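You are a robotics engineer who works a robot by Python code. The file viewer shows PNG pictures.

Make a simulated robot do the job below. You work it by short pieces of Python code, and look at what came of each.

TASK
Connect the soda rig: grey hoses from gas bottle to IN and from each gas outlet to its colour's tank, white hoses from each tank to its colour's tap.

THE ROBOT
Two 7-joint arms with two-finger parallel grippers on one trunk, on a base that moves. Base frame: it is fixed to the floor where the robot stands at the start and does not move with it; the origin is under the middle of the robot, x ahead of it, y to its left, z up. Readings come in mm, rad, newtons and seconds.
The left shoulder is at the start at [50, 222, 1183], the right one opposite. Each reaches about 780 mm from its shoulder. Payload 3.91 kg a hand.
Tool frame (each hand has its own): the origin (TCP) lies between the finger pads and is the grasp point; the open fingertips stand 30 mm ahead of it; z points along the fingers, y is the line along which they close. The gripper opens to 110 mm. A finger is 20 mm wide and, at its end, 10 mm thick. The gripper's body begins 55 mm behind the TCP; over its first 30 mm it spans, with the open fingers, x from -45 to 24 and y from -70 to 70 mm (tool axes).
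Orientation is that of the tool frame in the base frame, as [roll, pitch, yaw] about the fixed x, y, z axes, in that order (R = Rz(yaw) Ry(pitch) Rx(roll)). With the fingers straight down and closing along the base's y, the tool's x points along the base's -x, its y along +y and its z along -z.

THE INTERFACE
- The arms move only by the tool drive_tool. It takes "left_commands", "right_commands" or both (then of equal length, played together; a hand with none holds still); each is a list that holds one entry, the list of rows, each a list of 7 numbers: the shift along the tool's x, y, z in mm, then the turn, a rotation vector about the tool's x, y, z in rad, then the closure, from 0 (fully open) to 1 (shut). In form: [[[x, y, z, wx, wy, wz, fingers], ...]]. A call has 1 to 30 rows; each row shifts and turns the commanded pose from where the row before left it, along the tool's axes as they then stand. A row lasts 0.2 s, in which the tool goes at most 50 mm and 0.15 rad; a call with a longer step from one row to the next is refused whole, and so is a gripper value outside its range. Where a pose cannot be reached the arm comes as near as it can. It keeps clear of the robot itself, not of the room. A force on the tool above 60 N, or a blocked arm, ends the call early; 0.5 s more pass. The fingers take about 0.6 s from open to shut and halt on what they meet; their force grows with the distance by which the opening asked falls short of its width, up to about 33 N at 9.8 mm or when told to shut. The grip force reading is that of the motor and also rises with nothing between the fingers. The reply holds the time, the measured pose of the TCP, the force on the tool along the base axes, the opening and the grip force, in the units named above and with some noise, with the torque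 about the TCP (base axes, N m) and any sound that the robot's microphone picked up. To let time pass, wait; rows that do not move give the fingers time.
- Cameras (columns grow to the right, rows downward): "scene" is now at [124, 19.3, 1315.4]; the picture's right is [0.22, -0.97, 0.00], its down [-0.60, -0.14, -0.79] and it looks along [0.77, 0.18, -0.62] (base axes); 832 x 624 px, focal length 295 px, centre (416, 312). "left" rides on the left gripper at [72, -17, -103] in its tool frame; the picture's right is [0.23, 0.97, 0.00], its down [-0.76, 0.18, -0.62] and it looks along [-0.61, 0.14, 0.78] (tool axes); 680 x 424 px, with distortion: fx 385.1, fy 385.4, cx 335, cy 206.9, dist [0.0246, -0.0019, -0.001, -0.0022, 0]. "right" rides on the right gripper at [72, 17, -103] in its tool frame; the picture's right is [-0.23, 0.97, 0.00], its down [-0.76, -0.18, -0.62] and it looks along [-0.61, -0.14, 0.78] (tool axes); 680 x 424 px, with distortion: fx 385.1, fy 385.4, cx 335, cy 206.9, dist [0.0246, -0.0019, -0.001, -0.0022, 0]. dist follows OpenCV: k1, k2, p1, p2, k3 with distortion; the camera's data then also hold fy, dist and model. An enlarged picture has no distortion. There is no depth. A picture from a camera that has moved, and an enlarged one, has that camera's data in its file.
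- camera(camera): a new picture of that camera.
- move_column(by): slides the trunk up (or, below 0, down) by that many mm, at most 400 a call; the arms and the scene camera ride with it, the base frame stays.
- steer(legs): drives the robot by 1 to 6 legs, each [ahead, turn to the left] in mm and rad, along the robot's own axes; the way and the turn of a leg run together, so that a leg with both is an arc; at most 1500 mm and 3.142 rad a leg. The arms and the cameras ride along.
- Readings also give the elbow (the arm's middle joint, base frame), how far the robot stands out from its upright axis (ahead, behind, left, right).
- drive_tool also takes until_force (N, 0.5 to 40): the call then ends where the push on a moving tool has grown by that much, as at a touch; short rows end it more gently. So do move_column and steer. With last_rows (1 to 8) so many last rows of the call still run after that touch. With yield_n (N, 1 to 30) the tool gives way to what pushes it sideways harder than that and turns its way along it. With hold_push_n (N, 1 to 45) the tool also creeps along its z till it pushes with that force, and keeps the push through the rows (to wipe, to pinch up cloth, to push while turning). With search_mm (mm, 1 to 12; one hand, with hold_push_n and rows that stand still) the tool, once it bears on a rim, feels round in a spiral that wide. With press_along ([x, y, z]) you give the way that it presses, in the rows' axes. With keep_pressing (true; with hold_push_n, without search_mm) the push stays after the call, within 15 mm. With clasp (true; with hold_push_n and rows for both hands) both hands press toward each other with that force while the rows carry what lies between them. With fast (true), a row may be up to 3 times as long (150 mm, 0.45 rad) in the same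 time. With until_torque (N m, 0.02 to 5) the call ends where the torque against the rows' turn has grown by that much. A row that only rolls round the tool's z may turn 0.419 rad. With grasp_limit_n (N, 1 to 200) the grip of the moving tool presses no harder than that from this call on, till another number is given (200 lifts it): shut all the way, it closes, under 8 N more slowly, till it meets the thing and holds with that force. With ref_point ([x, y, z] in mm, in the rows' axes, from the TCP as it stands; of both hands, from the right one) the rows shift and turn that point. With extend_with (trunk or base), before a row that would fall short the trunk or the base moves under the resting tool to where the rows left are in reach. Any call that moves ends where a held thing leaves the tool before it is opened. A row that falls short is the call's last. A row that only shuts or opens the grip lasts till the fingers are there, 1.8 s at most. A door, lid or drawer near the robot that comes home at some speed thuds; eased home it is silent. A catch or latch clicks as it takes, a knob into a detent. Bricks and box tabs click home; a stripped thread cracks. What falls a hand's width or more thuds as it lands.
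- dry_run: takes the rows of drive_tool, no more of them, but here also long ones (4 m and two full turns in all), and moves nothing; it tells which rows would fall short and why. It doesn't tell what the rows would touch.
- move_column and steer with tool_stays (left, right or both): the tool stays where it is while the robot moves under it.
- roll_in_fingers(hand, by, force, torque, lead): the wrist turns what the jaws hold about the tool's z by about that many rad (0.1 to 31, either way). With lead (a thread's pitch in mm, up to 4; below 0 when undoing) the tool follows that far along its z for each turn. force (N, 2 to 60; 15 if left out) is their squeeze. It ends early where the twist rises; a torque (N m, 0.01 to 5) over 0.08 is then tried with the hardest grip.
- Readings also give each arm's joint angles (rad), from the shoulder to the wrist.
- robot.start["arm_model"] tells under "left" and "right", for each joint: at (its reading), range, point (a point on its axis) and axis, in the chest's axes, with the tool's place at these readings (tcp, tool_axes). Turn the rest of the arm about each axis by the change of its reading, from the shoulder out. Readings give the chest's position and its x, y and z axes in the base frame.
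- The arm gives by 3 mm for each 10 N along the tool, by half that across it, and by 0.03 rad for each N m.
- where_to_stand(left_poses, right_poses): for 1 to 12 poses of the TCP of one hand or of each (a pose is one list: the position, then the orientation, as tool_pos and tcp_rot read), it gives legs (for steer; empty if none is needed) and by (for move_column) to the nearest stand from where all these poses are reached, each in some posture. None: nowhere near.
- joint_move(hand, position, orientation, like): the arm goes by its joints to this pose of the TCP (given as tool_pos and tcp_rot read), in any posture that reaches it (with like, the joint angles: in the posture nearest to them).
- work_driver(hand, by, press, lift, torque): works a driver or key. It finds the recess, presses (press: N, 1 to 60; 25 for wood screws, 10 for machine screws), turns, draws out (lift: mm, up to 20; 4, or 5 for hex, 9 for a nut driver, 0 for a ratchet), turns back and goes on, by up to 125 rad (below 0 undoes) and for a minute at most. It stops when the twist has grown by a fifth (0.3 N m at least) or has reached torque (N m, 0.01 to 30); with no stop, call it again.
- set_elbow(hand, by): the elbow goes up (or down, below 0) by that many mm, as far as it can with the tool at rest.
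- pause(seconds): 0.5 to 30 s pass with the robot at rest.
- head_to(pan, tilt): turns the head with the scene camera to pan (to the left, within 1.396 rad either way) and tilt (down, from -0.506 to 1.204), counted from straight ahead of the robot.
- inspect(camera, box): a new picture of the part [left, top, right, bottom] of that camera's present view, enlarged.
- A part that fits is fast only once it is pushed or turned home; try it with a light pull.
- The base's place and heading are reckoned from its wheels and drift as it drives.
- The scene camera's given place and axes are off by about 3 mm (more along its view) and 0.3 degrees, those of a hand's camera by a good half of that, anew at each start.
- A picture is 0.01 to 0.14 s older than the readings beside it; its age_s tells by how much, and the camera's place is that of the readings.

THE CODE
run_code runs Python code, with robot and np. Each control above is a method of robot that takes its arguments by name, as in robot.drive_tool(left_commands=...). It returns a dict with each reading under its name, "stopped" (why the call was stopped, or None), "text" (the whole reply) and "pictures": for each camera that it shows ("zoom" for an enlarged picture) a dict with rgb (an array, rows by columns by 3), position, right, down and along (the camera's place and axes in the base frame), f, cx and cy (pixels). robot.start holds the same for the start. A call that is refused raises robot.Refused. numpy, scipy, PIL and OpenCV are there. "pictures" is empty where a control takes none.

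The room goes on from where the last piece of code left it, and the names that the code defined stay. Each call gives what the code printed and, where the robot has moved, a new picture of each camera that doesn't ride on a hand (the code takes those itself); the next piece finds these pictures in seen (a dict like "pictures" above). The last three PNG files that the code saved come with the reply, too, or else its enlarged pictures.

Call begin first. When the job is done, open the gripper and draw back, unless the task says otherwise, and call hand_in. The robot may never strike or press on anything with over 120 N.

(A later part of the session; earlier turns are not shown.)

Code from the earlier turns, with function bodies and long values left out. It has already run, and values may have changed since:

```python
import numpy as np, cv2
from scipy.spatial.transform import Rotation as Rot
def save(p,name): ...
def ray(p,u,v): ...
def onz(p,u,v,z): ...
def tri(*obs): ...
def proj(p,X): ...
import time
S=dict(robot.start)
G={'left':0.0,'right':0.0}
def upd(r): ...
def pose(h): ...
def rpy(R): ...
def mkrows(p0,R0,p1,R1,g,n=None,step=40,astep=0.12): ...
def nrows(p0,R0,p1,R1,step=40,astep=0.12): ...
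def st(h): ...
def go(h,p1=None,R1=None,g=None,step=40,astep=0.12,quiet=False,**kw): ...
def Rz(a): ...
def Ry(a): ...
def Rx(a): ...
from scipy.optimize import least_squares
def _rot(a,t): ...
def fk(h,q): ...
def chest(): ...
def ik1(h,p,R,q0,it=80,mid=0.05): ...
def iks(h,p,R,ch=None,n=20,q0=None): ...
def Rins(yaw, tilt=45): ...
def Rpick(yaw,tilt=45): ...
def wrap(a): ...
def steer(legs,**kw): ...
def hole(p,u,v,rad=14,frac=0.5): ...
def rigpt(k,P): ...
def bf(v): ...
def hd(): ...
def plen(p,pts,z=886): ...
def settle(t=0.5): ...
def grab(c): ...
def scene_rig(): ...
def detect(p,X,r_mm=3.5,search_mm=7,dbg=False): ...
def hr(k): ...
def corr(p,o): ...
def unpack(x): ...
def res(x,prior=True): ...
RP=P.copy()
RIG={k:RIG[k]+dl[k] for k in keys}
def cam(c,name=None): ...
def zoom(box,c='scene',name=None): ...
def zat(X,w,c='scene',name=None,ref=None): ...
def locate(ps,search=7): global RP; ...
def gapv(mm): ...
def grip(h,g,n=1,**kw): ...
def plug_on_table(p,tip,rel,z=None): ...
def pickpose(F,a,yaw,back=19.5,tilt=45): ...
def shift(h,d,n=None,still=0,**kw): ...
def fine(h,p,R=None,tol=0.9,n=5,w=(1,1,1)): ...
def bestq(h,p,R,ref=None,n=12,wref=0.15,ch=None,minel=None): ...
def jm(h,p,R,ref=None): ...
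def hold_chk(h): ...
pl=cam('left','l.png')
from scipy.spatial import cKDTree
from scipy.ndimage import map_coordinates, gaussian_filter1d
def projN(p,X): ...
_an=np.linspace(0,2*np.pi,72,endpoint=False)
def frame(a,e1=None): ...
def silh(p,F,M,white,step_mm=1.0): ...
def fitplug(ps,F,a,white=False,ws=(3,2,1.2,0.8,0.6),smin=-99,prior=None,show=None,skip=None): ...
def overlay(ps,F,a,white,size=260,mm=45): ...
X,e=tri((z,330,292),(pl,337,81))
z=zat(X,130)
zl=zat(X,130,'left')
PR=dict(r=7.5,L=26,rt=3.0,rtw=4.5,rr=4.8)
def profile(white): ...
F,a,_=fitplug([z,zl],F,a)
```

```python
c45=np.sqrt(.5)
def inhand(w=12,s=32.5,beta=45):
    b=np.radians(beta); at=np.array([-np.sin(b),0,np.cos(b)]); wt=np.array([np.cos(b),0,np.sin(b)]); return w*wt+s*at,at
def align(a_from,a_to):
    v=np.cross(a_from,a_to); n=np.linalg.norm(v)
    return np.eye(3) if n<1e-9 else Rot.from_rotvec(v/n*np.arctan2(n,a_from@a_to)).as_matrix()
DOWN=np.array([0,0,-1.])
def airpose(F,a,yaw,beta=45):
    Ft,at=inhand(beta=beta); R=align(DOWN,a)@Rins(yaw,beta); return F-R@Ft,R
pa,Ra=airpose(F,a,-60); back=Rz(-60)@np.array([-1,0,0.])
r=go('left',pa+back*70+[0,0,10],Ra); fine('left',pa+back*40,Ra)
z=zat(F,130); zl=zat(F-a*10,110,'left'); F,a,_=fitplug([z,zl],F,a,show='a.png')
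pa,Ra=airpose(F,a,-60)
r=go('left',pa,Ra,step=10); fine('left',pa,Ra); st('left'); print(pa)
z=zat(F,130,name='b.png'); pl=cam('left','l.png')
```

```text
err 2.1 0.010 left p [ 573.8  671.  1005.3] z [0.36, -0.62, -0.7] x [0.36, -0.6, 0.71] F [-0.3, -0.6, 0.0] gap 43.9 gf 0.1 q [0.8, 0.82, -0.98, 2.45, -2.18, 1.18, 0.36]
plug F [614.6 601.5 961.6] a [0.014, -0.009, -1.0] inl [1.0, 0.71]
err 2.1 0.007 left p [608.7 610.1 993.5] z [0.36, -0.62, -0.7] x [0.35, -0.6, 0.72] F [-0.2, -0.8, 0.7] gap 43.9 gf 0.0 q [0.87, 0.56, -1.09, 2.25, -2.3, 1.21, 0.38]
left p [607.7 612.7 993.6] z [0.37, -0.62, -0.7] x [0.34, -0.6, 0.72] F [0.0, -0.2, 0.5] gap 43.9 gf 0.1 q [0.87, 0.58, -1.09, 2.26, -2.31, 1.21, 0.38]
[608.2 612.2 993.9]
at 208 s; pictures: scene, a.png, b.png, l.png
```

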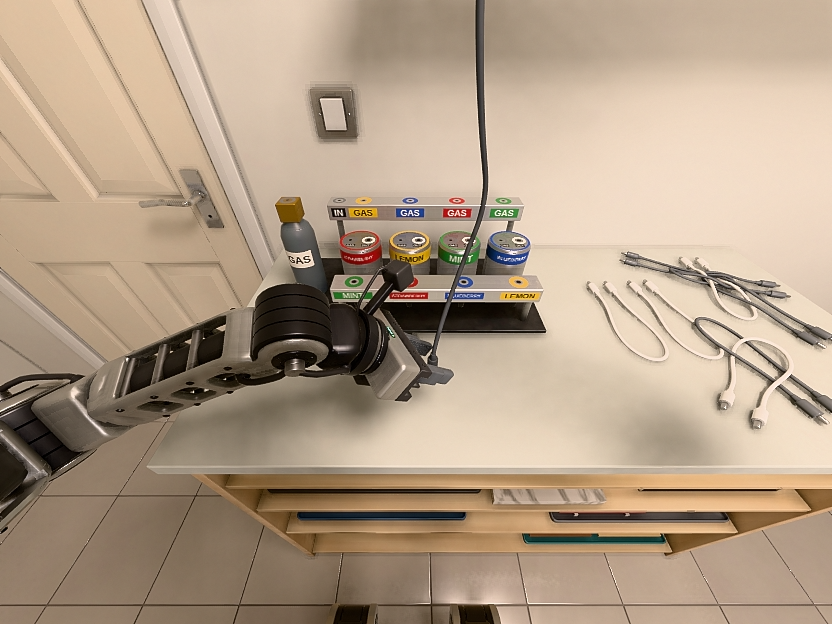

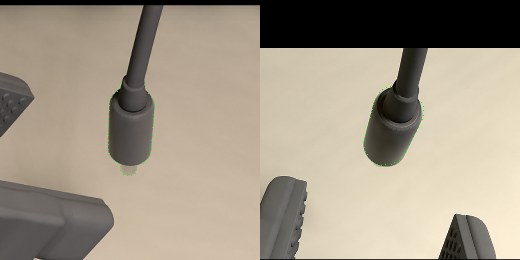

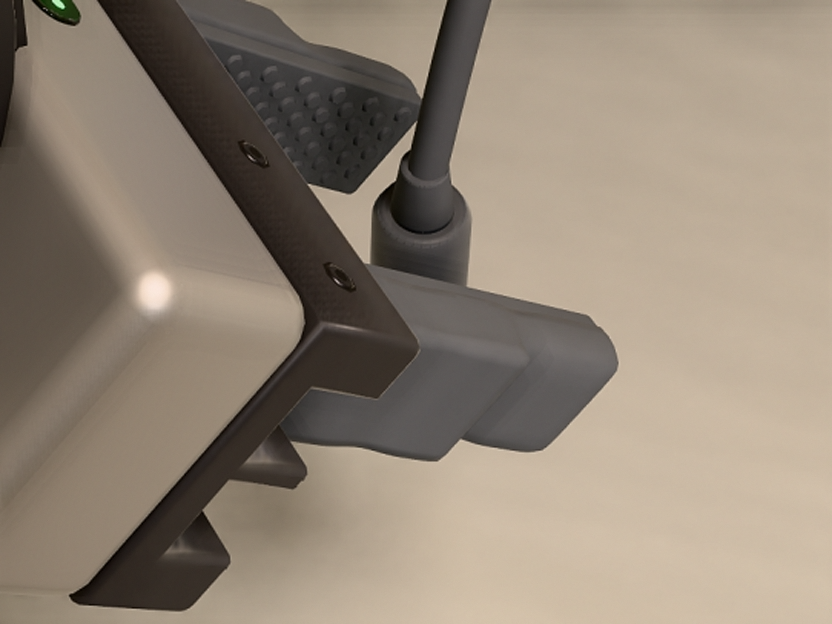

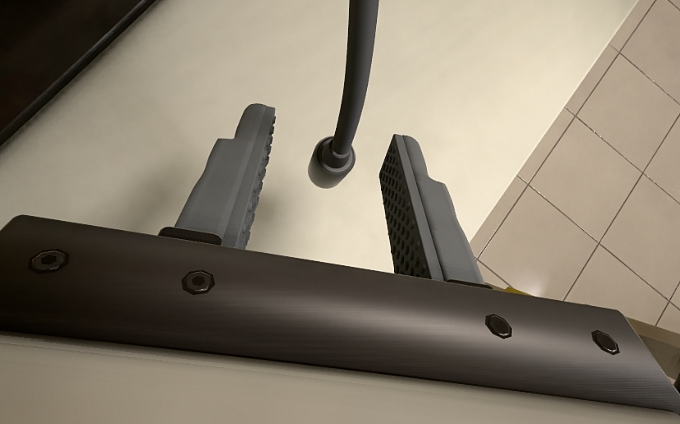

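```python
def go2(pl_,Rl,pr_,Rr,step=20,astep=0.08,**kw):
    a0,A0=pose('left');b0,B0=pose('right')
    pl_=a0 if pl_ is None else np.array(pl_,float); pr_=b0 if pr_ is None else np.array(pr_,float); Rl=A0 if Rl is None else Rl; Rr=B0 if Rr is None else Rr
    n=max(nrows(a0,A0,pl_,Rl,step,astep),nrows(b0,B0,pr_,Rr,step,astep))
    L=mkrows(a0,A0,pl_,Rl,G['left'],n=n);Rw=mkrows(b0,B0,pr_,Rr,G['right'],n=n)
    for i in range(0,n,30):
        r=upd(robot.drive_tool(left_commands=[L[i:i+30]],right_commands=[Rw[i:i+30]],**kw))
        if r['stopped']: break
    for h,p in(('left',pl_),('right',pr_)): print('err %.1f'%np.linalg.norm(pose(h)[0]-p),end=' '); st(h)
    return r
r=grip('left',gapv(22),3); r=grip('left',1.0,grasp_limit_n=25); st('left')
ims=[cam('left')['rgb'][40:240,220:440]]
r=go2([610,680,1100],Rins(-50,45),[630,500,1230],Rins(40,85)@Rz(60))
ims.append(cam('left')['rgb'][40:240,220:440]); save(cam('scene'),'a.png')
r=go2([620,690,1240],Rins(-50,45),[640,500,1090],Rins(35,80)@Rz(115))
ims.append(cam('left')['rgb'][40:240,220:440]); save(np.hstack(ims),'l.png')
r=upd(robot.head_to(pan=0.0,tilt=0.5))
```

```text
left p [607.7 612.8 993.5] z [0.37, -0.62, -0.69] x [0.34, -0.6, 0.72] F [-0.5, -0.2, 0.2] gap 12.6 gf 22.3 q [0.87, 0.58, -1.09, 2.26, -2.31, 1.21, 0.38]
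err 18.6 left p [ 608.4  670.6 1084. ] z [0.44, -0.55, -0.71] x [0.44, -0.56, 0.71] F [0.5, 0.5, -0.4] gap 12.6 gf 22.0 q [1.03, 0.69, -0.87, 2.38, -2.06, 1.42, 0.53]
err 31.6 right p [ 629.8  513.  1258.8] z [0.73, 0.68, -0.08] x [0.55, -0.52, 0.65] F [-0.4, -0.1, -0.6] gap 13.7 gf 19.8 q [1.51, 1.27, -1.08, 2.52, -2.28, 0.65, 1.87]
err 146.6 left p [ 610.5  670.5 1095. ] z [0.44, -0.55, -0.71] x [0.44, -0.56, 0.71] F [0.4, 0.0, -0.2] gap 12.6 gf 22.2 q [1.07, 0.68, -0.86, 2.37, -2.02, 1.44, 0.53]
err 169.2 right p [ 632.   513.5 1258.5] z [0.73, 0.68, -0.08] x [0.55, -0.52, 0.65] F [0.2, -0.1, -0.3] gap 13.7 gf 19.7 q [1.51, 1.27, -1.08, 2.51, -2.28, 0.65, 1.86]
at 215 s; pictures: scene, a.png, l.png
```

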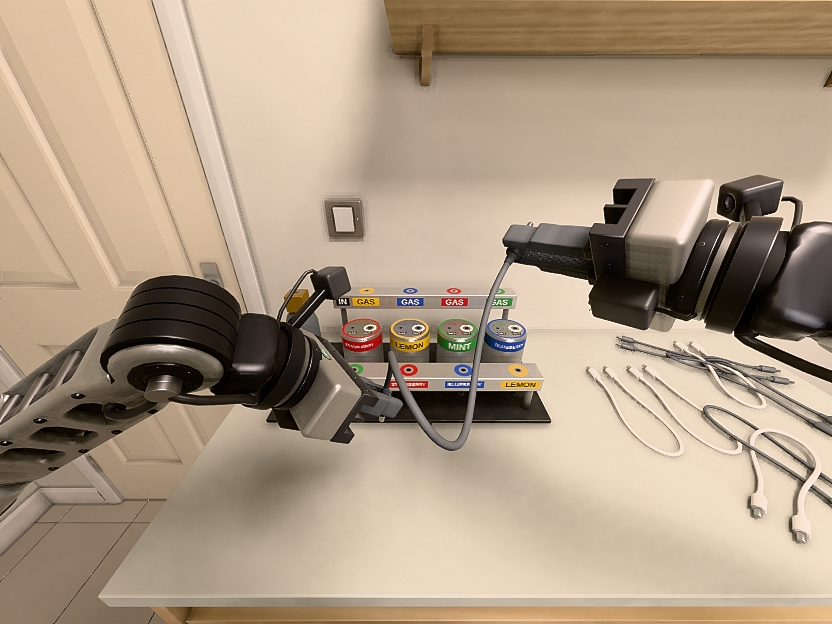

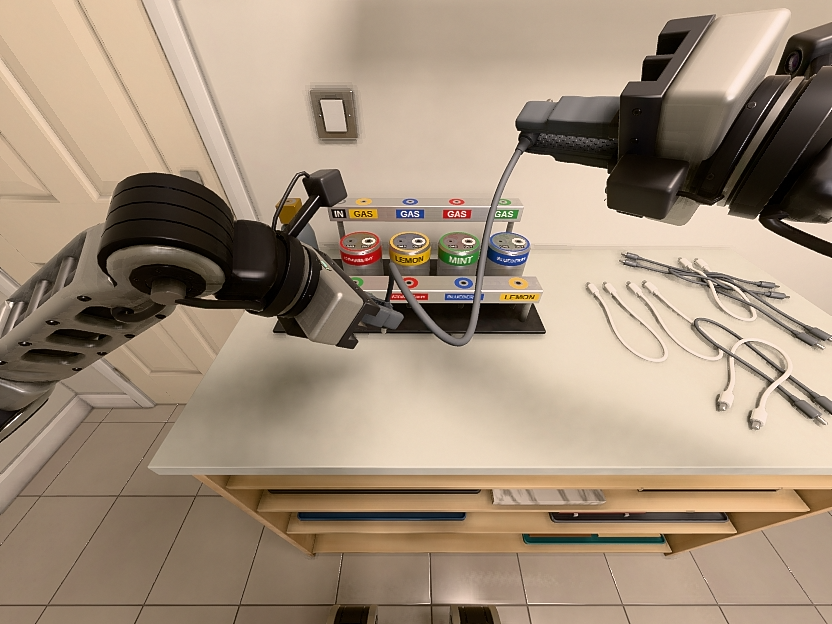

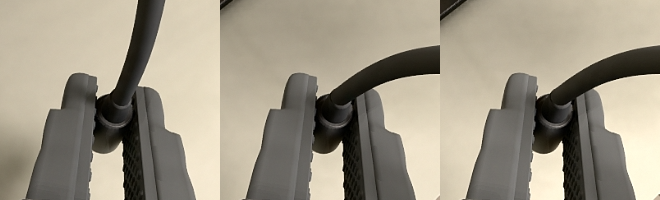

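```python
def upd(r):
    for k,v in r.items():
        if k not in('pictures',): S[k]=v
    if r.get('stopped'): print('STOPPED:',r['stopped'][:160])
    for l in r.get('text','').split('\n'):
        if any(w in l for w in('out of reach','sound','click','thud','heard','search','sank','since the first')) and l!=r.get('stopped'): print('  >',l[:260])
    return r
r=go2([620,690,1170],Rins(-50,45),[700,480,1200],Rins(50,75)@Rz(70))
r=go2([640,680,1250],Rins(-50,45),[690,480,1070],Rins(55,70)@Rz(115))
```

```text
err 2.1 left p [ 621.   690.6 1171.7] z [0.46, -0.54, -0.71] x [0.45, -0.54, 0.71] F [0.2, 0.5, -0.8] gap 12.6 gf 21.9 q [1.26, 0.66, -0.73, 2.27, -1.8, 1.57, 0.54]
err 3.3 right p [ 699.1  478.8 1202.9] z [0.62, 0.74, -0.26] x [0.78, -0.53, 0.33] F [0.1, -0.5, -0.3] gap 13.7 gf 19.6 q [1.45, 1.27, -1.19, 2.19, -1.6, 0.5, 1.37]
err 2.2 left p [ 638.8  679.7 1248.2] z [0.45, -0.54, -0.71] x [0.45, -0.54, 0.71] F [0.7, 0.2, -0.8] gap 12.6 gf 22.2 q [1.47, 0.54, -0.71, 2.06, -1.7, 1.66, 0.52]
err 4.0 right p [ 688.2  481.2 1066.6] z [0.54, 0.77, -0.34] x [0.66, -0.64, -0.4] F [0.0, -0.4, -0.7] gap 13.7 gf 19.6 q [1.14, 1.28, -1.32, 2.17, -1.58, 0.29, 1.82]
at 219 s; pictures: scene
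```

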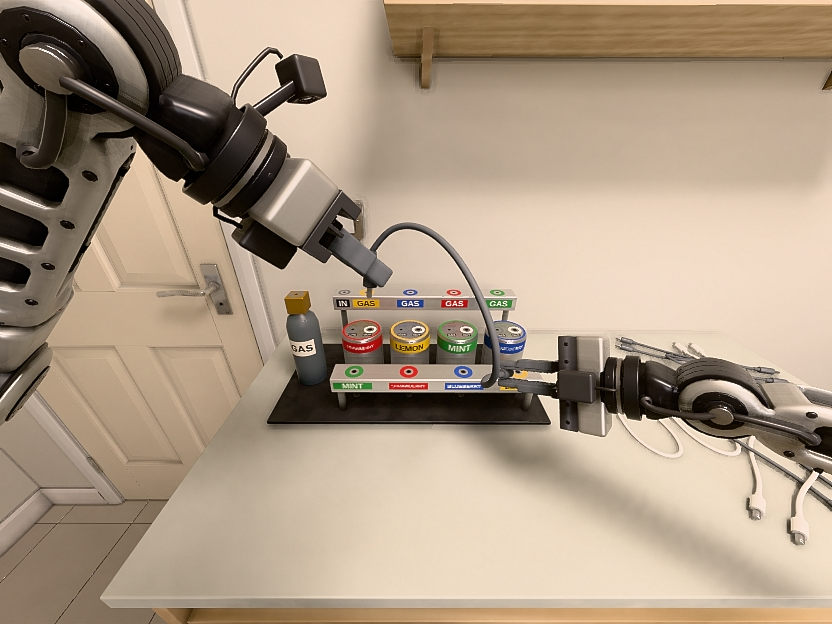

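```python
r=go2([640,680,1260],Rins(-50,45),[665,560,1000],Rins(65,70)@Rz(165))
save(cam('scene'),'a.png')
r=grip('right',gapv(44),3)
p0,R0=pose('right'); r=go('right',p0-R0[:,2]*80,R0,step=20)
r=upd(robot.head_to(pan=0.0,tilt=0.6)); settle(2)
```

```text
err 0.8 left p [ 639.8  680.8 1260.1] z [0.45, -0.54, -0.71] x [0.45, -0.54, 0.71] F [1.2, 0.3, -1.1] gap 12.6 gf 22.0 q [1.52, 0.52, -0.7, 2.0, -1.67, 1.69, 0.51]
err 4.5 right p [ 668.9  558.6 1001.7] z [0.4, 0.85, -0.34] x [0.1, -0.41, -0.91] F [-0.5, -0.5, 0.4] gap 13.7 gf 20.3 q [1.01, 1.05, -1.34, 2.11, -1.72, 0.28, 2.64]
err 0.9 0.003 right p [ 636.2  490.5 1028.7] z [0.4, 0.85, -0.34] x [0.1, -0.41, -0.91] F [0.2, -0.3, 0.4] gap 44.0 gf 0.1 q [0.9, 1.33, -1.18, 2.23, -1.13, 0.32, 2.1]
at 227 s; pictures: scene, a.png
```

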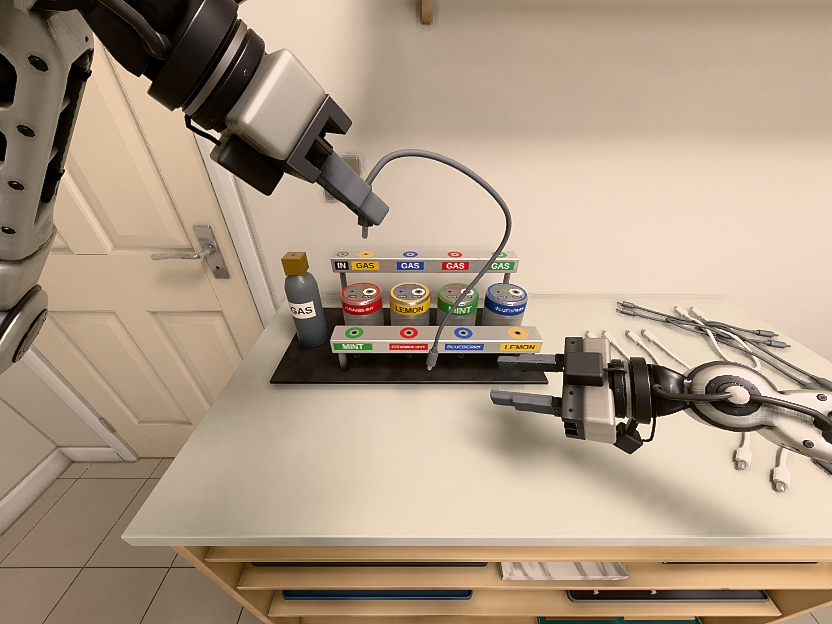

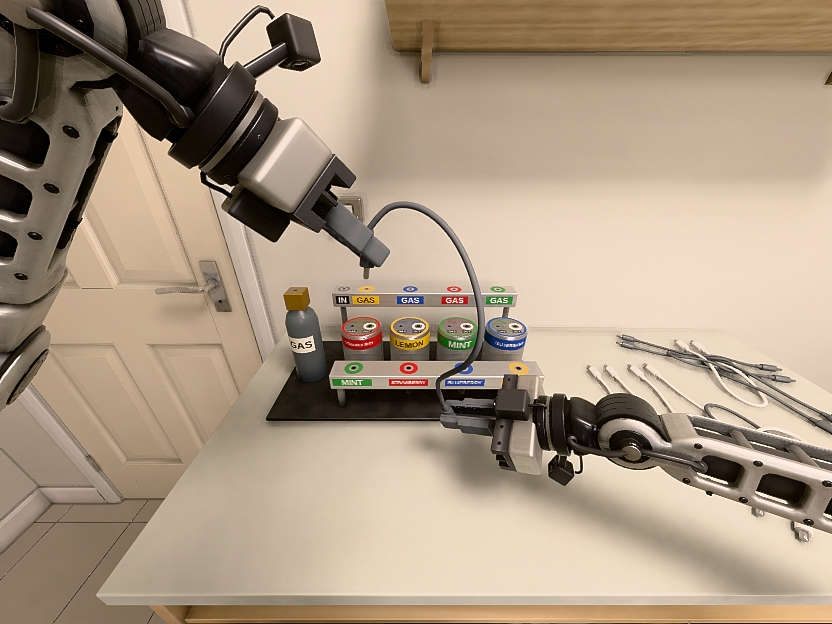

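```python
r=go('right',[620,450,1080],Rins(65,65)@Rz(80))
r=go('right',[620,470,1090],Rins(70,65))
settle(1)
pr=cam('right','r.png'); sc=cam('scene'); z=zoom([380,300,500,390],name='a.png')
```

```text
err 1.5 0.005 right p [ 619.2  449.2 1081. ] z [0.38, 0.82, -0.42] x [0.93, -0.35, 0.16] F [-0.6, 0.0, 0.2] gap 44.0 gf 0.1 q [0.81, 1.51, -0.89, 2.29, -0.98, 0.53, 0.65]
err 1.0 0.002 right p [ 620.9  470.4 1089.9] z [0.31, 0.85, -0.42] x [0.15, 0.4, 0.91] F [-0.1, -0.7, -0.2] gap 44.0 gf 0.1 q [0.83, 1.4, -0.83, 2.26, -1.05, 0.64, -0.68]
at 234 s; pictures: scene, r.png, a.png
```

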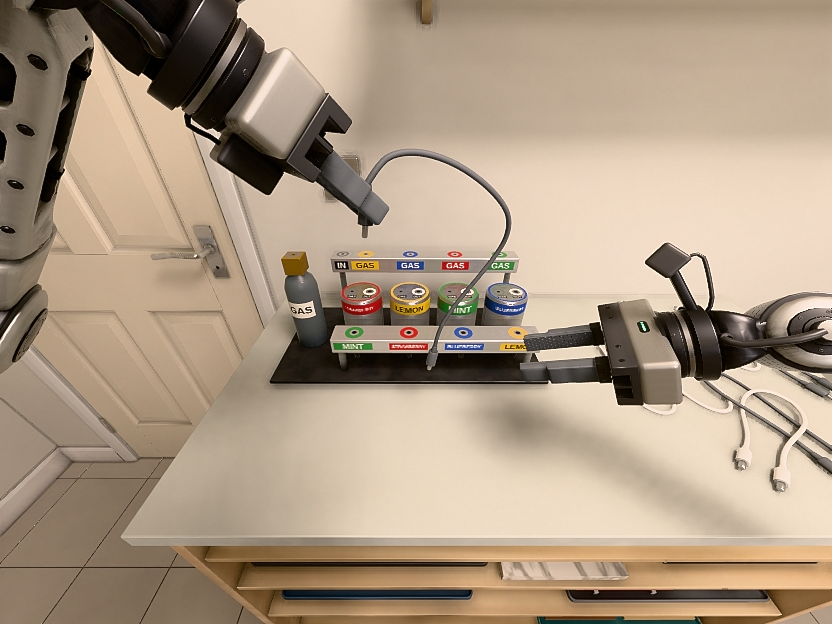

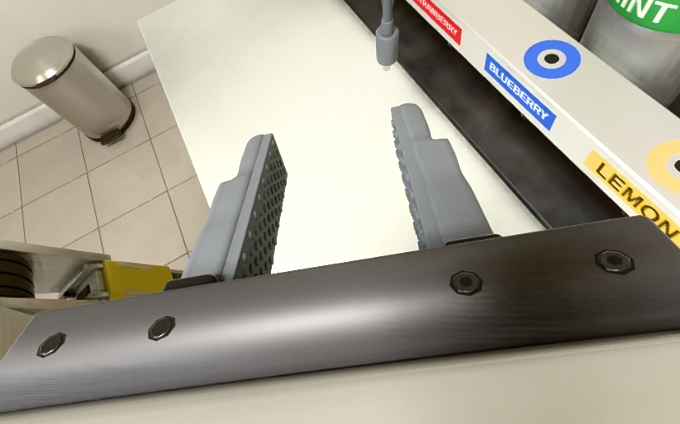

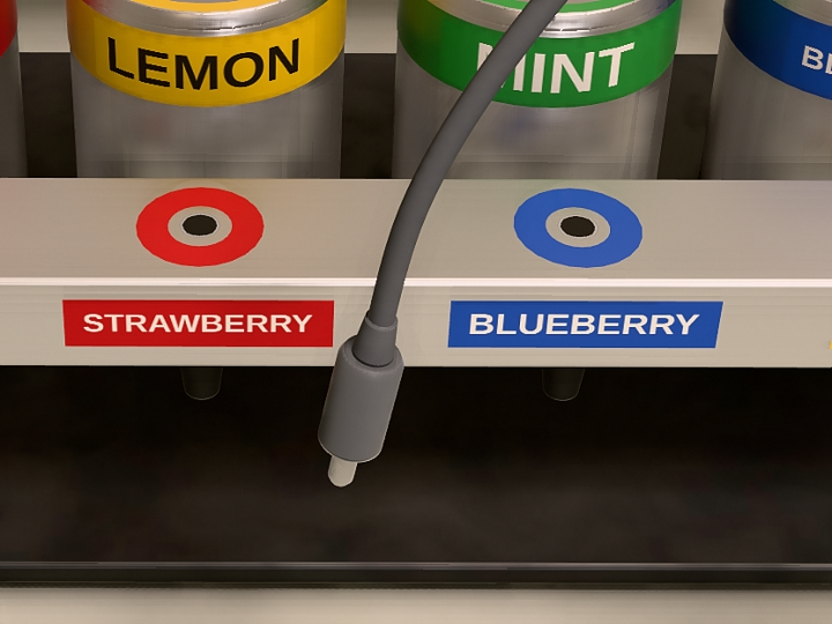

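```python
def init2(tip,rel):
    T,e1=tri(*tip);B,e2=tri(*rel); a=(T-B)/np.linalg.norm(T-B); print('init',T,e1,e2,np.linalg.norm(T-B)); return (T+B)/2+a*11,a
F,a=init2([(z,340,484),(pr,387,70)],[(z,382,318),(pr,388,20)])
zr=zat(F-a*10,110,'right'); F,a,_=fitplug([z,zr],F,a,show='a.png')
pa,Ra=airpose(F,a,45); print(pa,Ra[:,2]); s=bestq('right',pa,Ra); print(s)
```

```text
init [704.9 605.3 976.8] [0.1, 0.1] [0.6, 0.6] 49.402053516781535
plug F [705.2 603.6 990.8] a [-0.025, 0.165, -0.986] inl [0.93, 0.96]
[ 697.5  589.8 1021.7] [ 0.5  0.6 -0.6]
{'q': array([ 1.1,  0.8, -1.1,  2.1, -2.2,  1. ,  0.6]), 'm': 0.4138445740464478, 'el': array([ 499.2,  212.9, 1078.2]), 'k': 0}
at 234 s; pictures: a.png
```

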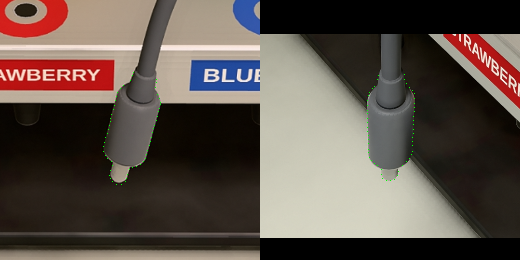

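```python
def airgrasp(h,F,a,yaw,white=False,close=True):
    pa,Ra=airpose(F,a,yaw); back=Rz(yaw)@np.array([-1,0,0.])
    go(h,pa+back*75+[0,0,10],Ra,g=gapv(44),quiet=True); go(h,pa+back*40,Ra,quiet=True); settle(1.0)
    z=zat(F-a*10,110); zl=zat(F-a*10,110,h); F2,a2,inl=fitplug([z,zl],F,a,white); ov=overlay([z,zl],F2,a2,white)
    if min(inl)<0.3 or np.linalg.norm(F2-F)>6:
        print('doubtful fit'); save(ov,'a.png'); return None
    pa,Ra=airpose(F2,a2,yaw)
    go(h,pa,Ra,step=10,quiet=True); fine(h,pa,Ra)
    i1=cam(h)['rgb'][20:280,210:470]
    if close:
        grip(h,gapv(22),3); grip(h,1.0,grasp_limit_n=25); st(h)
    p,R=pose(h); HOLD[h]=(R.T@(F2-p)*[1,0,1],inhand()[1]); print('in hand',R.T@(F2-p),np.round(R.T@a2,3).tolist())
    save(np.hstack([ov,i1,cam(h)['rgb'][20:280,210:470]]),'a.png'); return True
HOLD={'left':inhand()}
airgrasp('right',F,a,45)
```

```text
err 3.6 0.009 right p [ 643.9  539.4 1029.3] z [0.48, 0.62, -0.63] x [0.52, 0.38, 0.77] F [-0.1, 0.3, 0.0] gap 44.0 gf 0.1 q [0.95, 1.0, -1.03, 2.34, -2.13, 0.95, 0.58]
plug F [705.7 603.4 990.5] a [-0.025, 0.164, -0.986] inl [0.93, 0.95]
right p [ 698.2  590.1 1021.4] z [0.48, 0.61, -0.63] x [0.52, 0.38, 0.77] F [-0.3, -0.1, -0.5] gap 13.1 gf 22.0 q [1.01, 0.74, -1.08, 2.1, -2.19, 1.0, 0.56]
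in hand [-14.8   0.1  31.2] [-0.707, 0.001, 0.707]
at 244 s; pictures: scene, a.png
```

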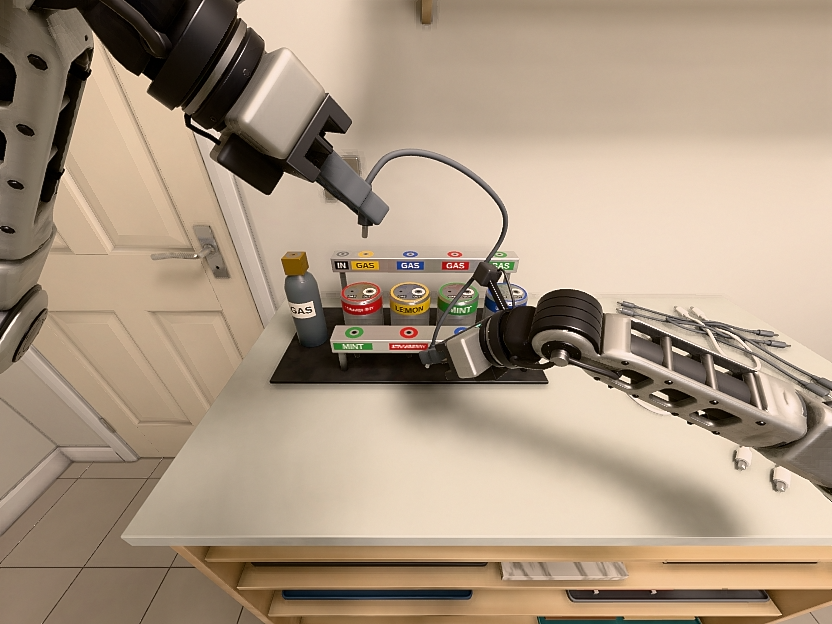

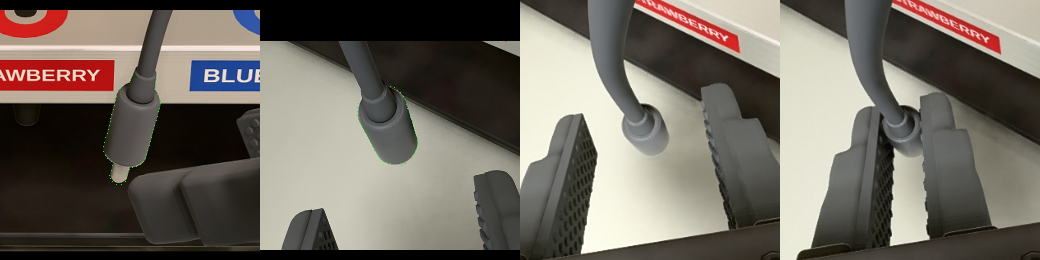

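```python
def boxhit(o,X,lo,hi):
    d=X-o
    with np.errstate(divide='ignore',invalid='ignore'):
        t0=(lo-o)/d;t1=(hi-o)/d
    tn=np.minimum(t0,t1).max(1);tf=np.maximum(t0,t1).min(1); return (tn<tf)&(tn<1.0)&(tf>0)
def fingerskip(h):
    p0,R0=pose(h); g=S[h+'_finger_gap']/2
    def sk(p,X):
        o=R0.T@(p['position']-p0); L=(X-p0)@R0; m=np.zeros(len(X),bool)
        for s in(1,-1):
            for (t,z0,z1) in((11.5,-60,31.5),(17,-60,8)):
                y=sorted([s*(g-0.5),s*(g+t)]); m|=boxhit(o,L,np.array([-11.3,y[0],z0]),np.array([11.3,y[1],z1]))
        m|=boxhit(o,L,np.array([-46,-72,-140.]),np.array([25,72,-52.]))
        return m
    return sk
def measure(h,white=False,size=300):
    settle(); p,R=pose(h); Ft,at=HOLD[h]; F=p+R@Ft;a=R@at
    z=zat(F-a*10,90); zl=zat(F-a*10,70,h); settle()
    def prior(F,a): return [(R.T@(F-p))[1]/0.7,(R.T@a)[1]/0.01]
    F,a,inl=fitplug([z,zl],F,a,white,ws=(2.5,1.8,1.2,0.8,0.6),prior=prior,skip=fingerskip(h))
    Ft=R.T@(F-p);at=R.T@a; print(h,'in hand',Ft,'beta %.1f'%np.degrees(np.arctan2(-at[0],at[2])),'ay %.3f'%at[1],'corner clearance %.1f'%((Ft-[-10,0,30])@at))
    HOLD[h]=(Ft,at); return overlay([z,zl],F,a,white,size=size,mm=35)
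r=go2([660,720,1260],Rins(-45,45),[670,530,1150],Rins(45,45))
r=go2([660,710,1270],Rins(-45,45),[660,530,1270],Rins(45,45))
r=upd(robot.head_to(pan=0.0,tilt=0.4))
save(np.hstack([measure('left'),measure('right')]),'a.png')
```

```text
err 0.9 left p [ 659.3  720.5 1259.7] z [0.5, -0.5, -0.71] x [0.5, -0.5, 0.71] F [-0.1, 0.3, -0.2] gap 12.5 gf 21.8 q [1.5, 0.61, -0.67, 1.98, -1.68, 1.7, 0.48]
err 1.4 right p [ 669.4  529.8 1151.3] z [0.5, 0.5, -0.71] x [0.5, 0.5, 0.71] F [0.7, 0.0, -0.2] gap 13.1 gf 21.7 q [1.34, 0.85, -0.92, 2.19, -1.81, 1.36, 0.51]
err 1.6 left p [ 661.   708.9 1270.6] z [0.5, -0.5, -0.71] x [0.5, -0.5, 0.71] F [-1.3, -0.4, -0.3] gap 12.5 gf 22.2 q [1.54, 0.57, -0.69, 1.95, -1.68, 1.71, 0.49]
err 0.8 right p [ 659.5  530.5 1270.4] z [0.5, 0.5, -0.71] x [0.5, 0.5, 0.71] F [0.3, 0.4, -0.7] gap 13.1 gf 21.8 q [1.64, 0.71, -0.82, 1.99, -1.59, 1.59, 0.52]
plug F [ 667.2  699.9 1241.2] a [-0.207, -0.225, -0.952] inl [0.49, 0.65]
left in hand [-13.2   1.8  28.4] beta 44.2 ay 0.305 corner clearance 1.6
plug F [ 666.9  537.3 1238.5] a [0.008, 0.01, -1.0] inl [0.29, 0.4]
right in hand [-15.2   0.3  29.9] beta 44.3 ay -0.003 corner clearance 3.5
at 251 s; pictures: scene, a.png
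```

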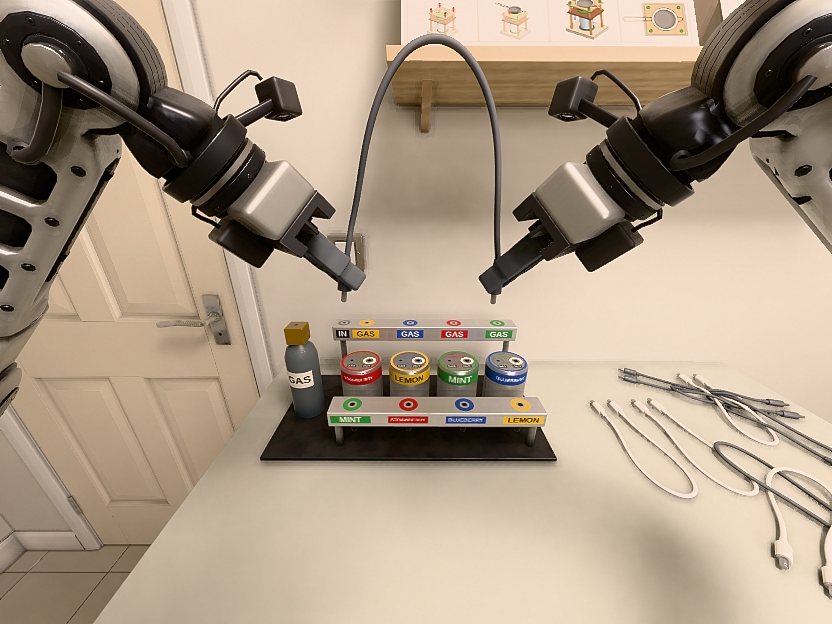

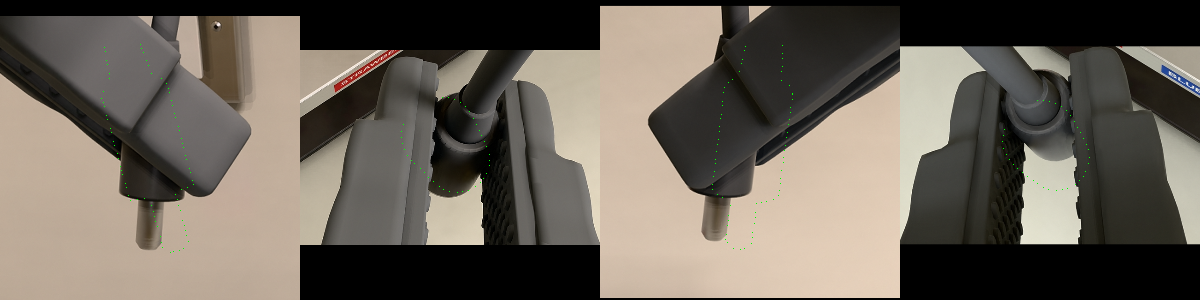

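```python
def gradims(p,sc,sig=0.45):
    im=cv2.GaussianBlur(p['rgb'].astype(np.float32),(0,0),max(0.8,sig*sc)); im=np.sqrt(im+10)*20
    return cv2.Sobel(im,cv2.CV_32F,1,0,ksize=3)/8*sc,cv2.Sobel(im,cv2.CV_32F,0,1,ksize=3)/8*sc
def coarse(ps,cands,white,skip=None,sig=0.5,cap=20):
    """cands: list of (a, array of F); returns best F,a"""
    F0=cands[0][1].mean(0); GI=[gradims(p,p['f']/((F0-p['position'])@p['along']),sig) for p in ps]; best=(-1,None,None)
    for a,Fs in cands:
        M=frame(a); tot=np.zeros(len(Fs))
        for p,(gx,gy) in zip(ps,GI):
            L,N,sc=silh(p,F0,M,white,2.0); X=(Fs[:,None,:]+(L@M.T)[None]).reshape(-1,3); q=projN(p,X); H,W=gx.shape[:2]
            ok=(q[:,0]>1)&(q[:,0]<W-2)&(q[:,1]>1)&(q[:,1]<H-2)
            if skip is not None: ok&=~skip(p,X)
            ix=np.clip(np.round(q[:,0]).astype(int),0,W-1);iy=np.clip(np.round(q[:,1]).astype(int),0,H-1); NN=np.tile(N,(len(Fs),1))
            GX,GY=gx[iy,ix],gy[iy,ix]
            gn=np.linalg.norm(GX*NN[:,:1]+GY*NN[:,1:],axis=1); gt=np.linalg.norm(-GX*NN[:,1:]+GY*NN[:,:1],axis=1)
            v=np.where(ok,np.clip(gn-1.5*gt,0,cap)/cap,0.3); tot+=v.reshape(len(Fs),-1).mean(1)
        i=tot.argmax()
        if tot[i]>best[0]: best=(tot[i],Fs[i],a)
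    return best[1],best[2],best[0]/len(ps)
def fitplug(ps,F,a,white=False,ws=(2,1.4,1.0,0.7,0.6),prior=None,show=None,skip=None,verbose=True):
    F=np.array(F,float); M=frame(np.array(a,float))
    ims=[np.sqrt(cv2.GaussianBlur(p['rgb'].astype(np.float32),(0,0),max(0.7,0.15*p['f']/((F-p['position'])@p['along'])))+10)*20 for p in ps]
    for w in ws:
        dat=[]
        for p,im in zip(ps,ims):
            L,N,sc=silh(p,F,M,white); q=projN(p,F+L@M.T); H,W=im.shape[:2]; m=(q[:,0]>3)&(q[:,0]<W-4)&(q[:,1]>3)&(q[:,1]<H-4)
            if skip is not None: m&=~skip(p,F+L@M.T)
            L,N,q=L[m],N[m],q[m]
            if len(L)==0: continue
            ts=np.linspace(-w,w,41)*sc; pts=q[:,None]+N[:,None]*ts[None,:,None]
            pr=np.stack([map_coordinates(im[...,c],[pts[...,1],pts[...,0]],order=1,mode='nearest') for c in range(3)],-1)
            g=np.linalg.norm(np.gradient(pr,axis=1),axis=2)/(ts[1]-ts[0])*sc
            j=(np.sqrt(g)*np.exp(-0.5*(ts/sc/w)**2)).argmax(1); gm=g[np.arange(len(j)),j]
            dat.append((p,L,N,q+N*ts[j][:,None],np.clip(gm/30,0,1),sc))
        def rs(x):
            M2=M@Rot.from_rotvec([x[3]/30,x[4]/30,0]).as_matrix()
            o=np.concatenate([((projN(p,F+x[:3]+L@M2.T)-e)*N).sum(1)/sc for p,L,N,e,wt,sc in dat])/(0.3*w)
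            o=np.sign(o)*np.sqrt(np.log1p(o*o))*np.concatenate([d[4] for d in dat])*0.6
            return np.r_[o,x*0.1,prior(F+x[:3],M2[:,2]) if prior else []]
        x=least_squares(rs,np.zeros(5)).x
        F=F+x[:3]; M=M@Rot.from_rotvec([x[3]/30,x[4]/30,0]).as_matrix()
    inl=[float(np.mean((np.abs(((projN(p,F+L@M.T)-e)*N).sum(1)/sc)<0.35)&(wt>0.3))) for p,L,N,e,wt,sc in dat]
    if show: save(overlay(ps,F,M[:,2],white),show)
    if verbose: print('plug F',F,'a',np.round(M[:,2],3).tolist(),'inl',np.round(inl,2).tolist())
    return F,M[:,2],inl
def grid(c,axes,rngs,step=1.0):
    g=np.stack(np.meshgrid(*[np.arange(-r,r+.01,step) for r in rngs],indexing='ij'),-1).reshape(-1,len(rngs)); return c+g@np.array(axes)
def measure(h,white=False,size=300):
    settle(); p,R=pose(h); Ft,at=inhand(); F=p+R@Ft;a=R@at
    z=zat(F-a*10,90); zl=zat(F-a*10,70,h); sk=fingerskip(h)
    cands=[]
    for b in range(33,58,3):
        at_=inhand(beta=b)[1]; cands.append((R@at_,grid(F,[R@[c45,0,c45],a,R[:,1]],[11,6,1])))
    F,a,s=coarse([z,zl],cands,white,sk)
    def prior(F,a): return [(R.T@(F-p))[1]/0.8,(R.T@a)[1]/0.015]
    F,a,inl=fitplug([z,zl],F,a,white,ws=(1.2,0.8,0.6),prior=prior,skip=sk,verbose=False)
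    Ft=R.T@(F-p);at=R.T@a; print(h,'in hand',Ft,'beta %.1f'%np.degrees(np.arctan2(-at[0],at[2])),'ay %.3f'%at[1],'w %.1f clear %.1f'%((Ft-at*13)@[c45,0,c45],(Ft-[-10,0,30])@at),'score %.2f'%s,np.round(inl,2).tolist())
    HOLD[h]=(Ft,at); return overlay([z,zl],F,a,white,size=size,mm=35)
t=time.time(); save(np.hstack([measure('left'),measure('right')]),'a.png'); print(time.time()-t)
```

```text
left in hand [-14.5  -0.1  27.5] beta 54.1 ay -0.019 w 11.3 clear 2.1 score 0.51 [0.94, 1.0]
right in hand [-10.3   0.9  35. ] beta 43.8 ay 0.010 w 17.2 clear 3.9 score 0.52 [1.0, 0.76]
15.512972116470337
at 252 s; pictures: scene, a.png
```

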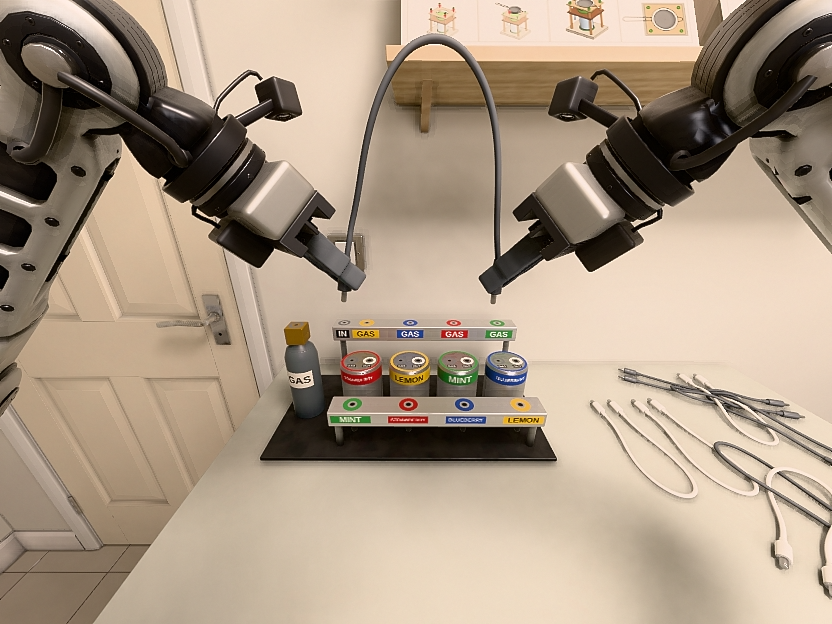

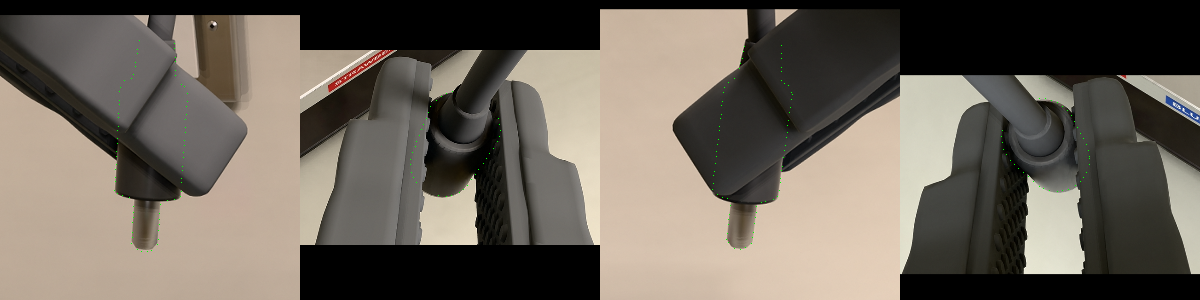

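```python
def plugpose(h,Fw,yaw):
    Ft,at=HOLD[h]; beta=np.degrees(np.arctan2(-at[0],at[2])); R=Rins(yaw,beta); return np.array(Fw,float)-R@Ft,R
def heading(yaw): return np.array([np.cos(np.radians(yaw)),np.sin(np.radians(yaw)),0])
UP=np.array([0,0,1.])
def local_socket(h,k,show=None):
    """socket k from the hand camera, using all sockets in view"""
    settle(); p=cam(h); ds=[];ws=[];names=[]; im=p['rgb'].copy()
    for kk in RIG:
        if kk in USED: continue
        X=rigpt(kk,RP); uv=detect(p,X,hr(kk),6)
        if uv is None: continue
        Y=onz(p,*uv,X[2]); ds.append(Y-X); ws.append(1/(40+np.linalg.norm(X-rigpt(k,RP)))**2); names.append(kk); cv2.circle(im,tuple(int(round(t)) for t in uv),2,(0,255,0),-1)
    if show: save(im,show)
    if not ds: print('no sockets seen'); return rigpt(k,RP)
    ds=np.array(ds);ws=np.array(ws); med=np.median(ds,0); ok=np.linalg.norm(ds-med,axis=1)<2.0
    if not ok.any(): ok[:]=True
    d=(ds[ok]*ws[ok,None]).sum(0)/ws[ok].sum()
    print('socket offsets',{n:np.round(v[:2],1).tolist() for n,v in zip(names,ds)},'->',d)
    return rigpt(k,RP)+d
USED=set()
r=upd(robot.head_to(pan=0.2,tilt=0.45))
XB=rigpt('B',RP); yawL=-15
pL,RL=plugpose('left',XB+UP*60-heading(yawL)*30,yawL); pR,RR=plugpose('right',[810,670,1190],35)
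r=go2(pL+UP*40,RL,pR+UP*20,RR); r=go2(pL,RL,pR,RR)
XB=local_socket('left','B','l.png')
```

```text
err 3.7 left p [ 840.9  876.3 1220.1] z [0.79, -0.2, -0.58] x [0.56, -0.15, 0.81] F [-0.1, -0.9, -0.5] gap 12.5 gf 21.9 q [1.36, 0.75, -0.74, 1.57, -2.1, 1.36, 0.32]
err 3.4 right p [ 794.2  658.4 1241. ] z [0.57, 0.4, -0.72] x [0.59, 0.41, 0.69] F [0.4, -0.8, -0.3] gap 13.0 gf 21.7 q [1.7, 0.22, -1.09, 1.38, -1.95, 1.44, 0.52]
err 2.9 left p [ 841.3  871.3 1183.6] z [0.78, -0.21, -0.58] x [0.56, -0.16, 0.81] F [0.5, 0.6, -0.3] gap 12.5 gf 22.9 q [1.27, 0.77, -0.75, 1.62, -2.13, 1.29, 0.34]
err 1.4 right p [ 796.7  662.  1222.8] z [0.57, 0.4, -0.72] x [0.59, 0.41, 0.69] F [0.9, 0.3, -0.5] gap 13.0 gf 21.5 q [1.67, 0.22, -1.11, 1.4, -1.97, 1.41, 0.54]
socket offsets {'IN': [-0.5, -1.2], 'Mb': [-0.1, -0.7], 'Mr': [0.0, -0.6], 'Gr': [-0.4, -1.0], 'Or': [-0.3, -0.6], 'Gy': [-0.2, -0.5], 'Oy': [-0.3, -0.5], 'Gg': [-0.1, -0.1], 'Og': [-0.1, -0.0], 'Tr': [0.4, -0.1], 'Tb': [-0.1, 0.1]} -> [-0.3 -0.7  0. ]
at 257 s; pictures: scene, l.png
```

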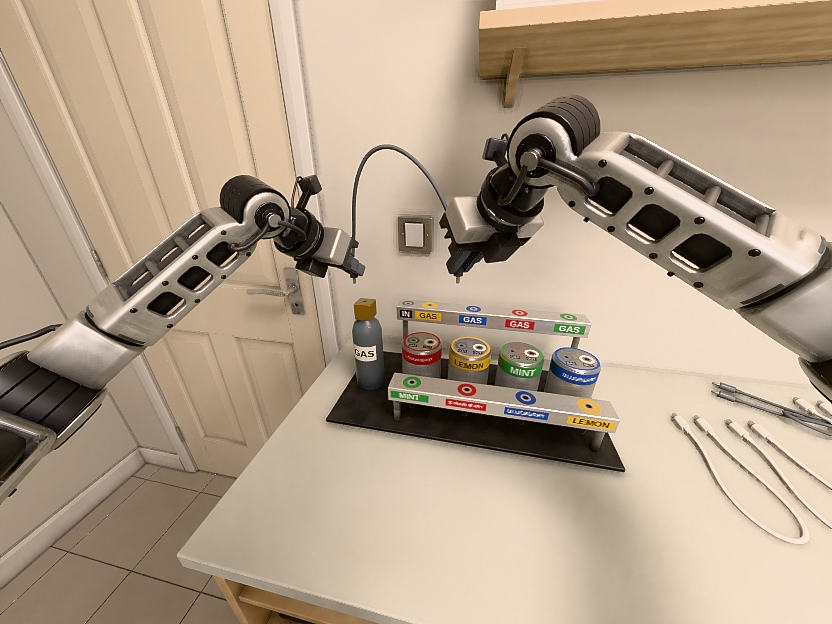

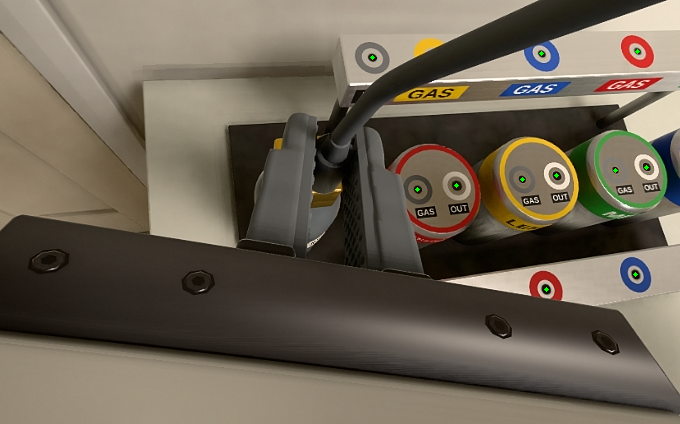

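```python
ov=measure('left')
pL,RL=plugpose('left',XB+UP*30,yawL); r=go('left',pL,RL,step=10,quiet=True)
pL,RL=plugpose('left',XB+UP*18,yawL); fine('left',pL,RL,tol=0.7,w=(1,1,0.3)); st('left'); print(pL)
z=zat(XB+UP*15,80); save(np.hstack([ov,cv2.resize(z['rgb'],(400,300),interpolation=cv2.INTER_AREA)]),'a.png')
```

```text
left in hand [-19.3  -0.6  29.8] beta 33.0 ay 0.004 w 4.7 clear 4.9 score 0.39 [0.0, 0.83]
err 3.3 0.006 left p [ 885.8  861.7 1163.2] z [0.53, -0.14, -0.84] x [0.81, -0.21, 0.54] F [0.0, -0.7, 0.6] gap 12.5 gf 21.9 q [1.51, 0.49, -0.88, 1.07, -2.06, 1.54, 0.14]
left p [ 883.8  861.7 1147.7] z [0.53, -0.14, -0.84] x [0.81, -0.21, 0.54] F [0.2, 0.4, 0.2] gap 12.5 gf 22.8 q [1.48, 0.51, -0.89, 1.11, -2.07, 1.52, 0.16]
[ 883.9  861.6 1148.5]
at 262 s; pictures: scene, a.png
```

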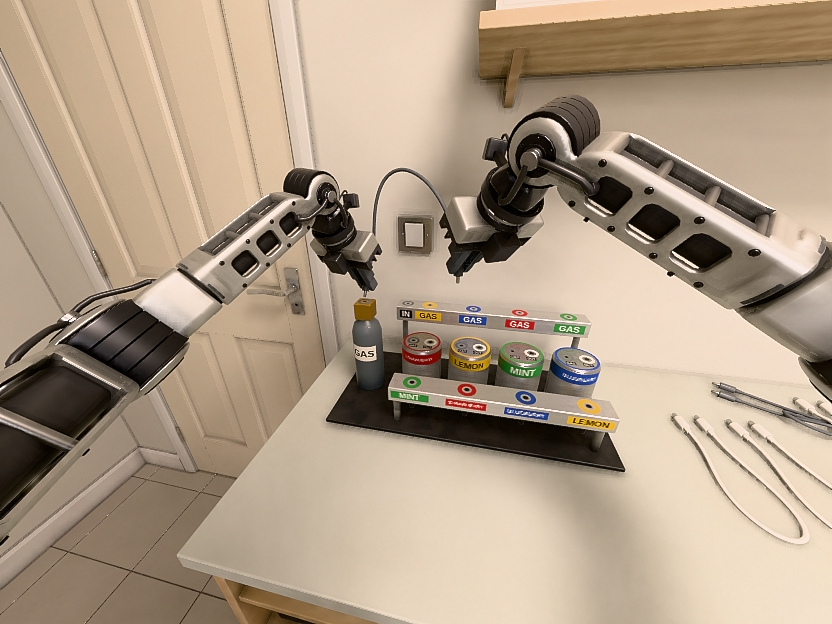

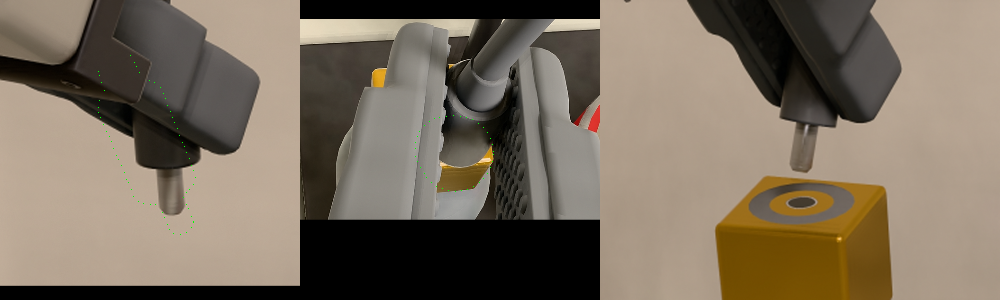

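```python
import inspect as _i
def coarse(ps,cands,white,skip=None,sig=0.5,cap=20,wts=None):
    F0=cands[0][1].mean(0); GI=[gradims(p,p['f']/((F0-p['position'])@p['along']),sig) for p in ps]; best=(-1,None,None); wts=wts or [1]*len(ps)
    for a,Fs in cands:
        M=frame(a); tot=np.zeros(len(Fs))
        for p,(gx,gy),wv in zip(ps,GI,wts):
            L,N,sc=silh(p,F0,M,white,2.0); X=(Fs[:,None,:]+(L@M.T)[None]).reshape(-1,3); q=projN(p,X); H,W=gx.shape[:2]
            ok=(q[:,0]>1)&(q[:,0]<W-2)&(q[:,1]>1)&(q[:,1]<H-2)
            if skip is not None: ok&=~skip(p,X)
            ix=np.clip(np.round(q[:,0]).astype(int),0,W-1);iy=np.clip(np.round(q[:,1]).astype(int),0,H-1); NN=np.tile(N,(len(Fs),1))
            GX,GY=gx[iy,ix],gy[iy,ix]
            gn=np.linalg.norm(GX*NN[:,:1]+GY*NN[:,1:],axis=1); gt=np.linalg.norm(-GX*NN[:,1:]+GY*NN[:,:1],axis=1)
            v=np.where(ok,np.clip(gn-1.5*gt,0,cap)/cap,0.12); tot+=wv*v.reshape(len(Fs),-1).mean(1)
        i=tot.argmax()
        if tot[i]>best[0]: best=(tot[i],Fs[i],a)
    return best[1],best[2],best[0]/sum(wts)
OKM={}
def measure(h,white=False,size=300,rw=5,rs=4,rb=12):
    settle(); p,R=pose(h); Ft,at=HOLD[h]; F=p+R@Ft;a=R@at; b0=np.degrees(np.arctan2(-at[0],at[2]))
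    z=zat(F-a*10,90); zl=zat(F-a*10,70,h); sk=fingerskip(h); cands=[]
    for b in np.arange(b0-rb,b0+rb+.1,3):
        at_=inhand(beta=b)[1]; cands.append((R@at_,grid(p+R@((Ft-at*15+at_*15)*[1,0,1]),[R@[c45,0,c45],a,R[:,1]],[rw,rs,1.0])))
    F,a,s=coarse([z,zl],cands,white,sk,wts=[2,1])
    def prior(F,a): return [(R.T@(F-p))[1]/0.8,(R.T@a)[1]/0.015]
    F,a,inl=fitplug([z,zl],F,a,white,ws=(1.2,0.8,0.6),prior=prior,skip=sk,verbose=False)
    Ft=R.T@(F-p);at=R.T@a; OKM[h]=len(inl)==2 and inl[0]>0.6 and inl[1]>0.45
    print(h,'in hand',Ft,'beta %.1f'%np.degrees(np.arctan2(-at[0],at[2])),'ay %.3f'%at[1],'w %.1f clear %.1f'%((Ft-at*13)@[c45,0,c45],(Ft-[-10,0,30])@at),'score %.2f'%s,np.round(inl,2).tolist(),'' if OKM[h] else 'BAD')
    if OKM[h]: HOLD[h]=(Ft,at)
    return overlay([z,zl],F,a,white,size=size,mm=35)
HOLD['left']=(np.array([-14.5,-0.1,27.5]),inhand(beta=54.1)[1])
r=shift('left',[0,0,20]); pL,RL=plugpose('left',XB+UP*40,yawL); r=go('left',pL,RL,quiet=True)
save(measure('left'),'a.png')
```

```text
left in hand [-11.4   0.   20.9] beta 49.6 ay -0.003 w 7.7 clear -4.8 score 0.19 [1.0] BAD
at 264 s; pictures: scene, a.png
```

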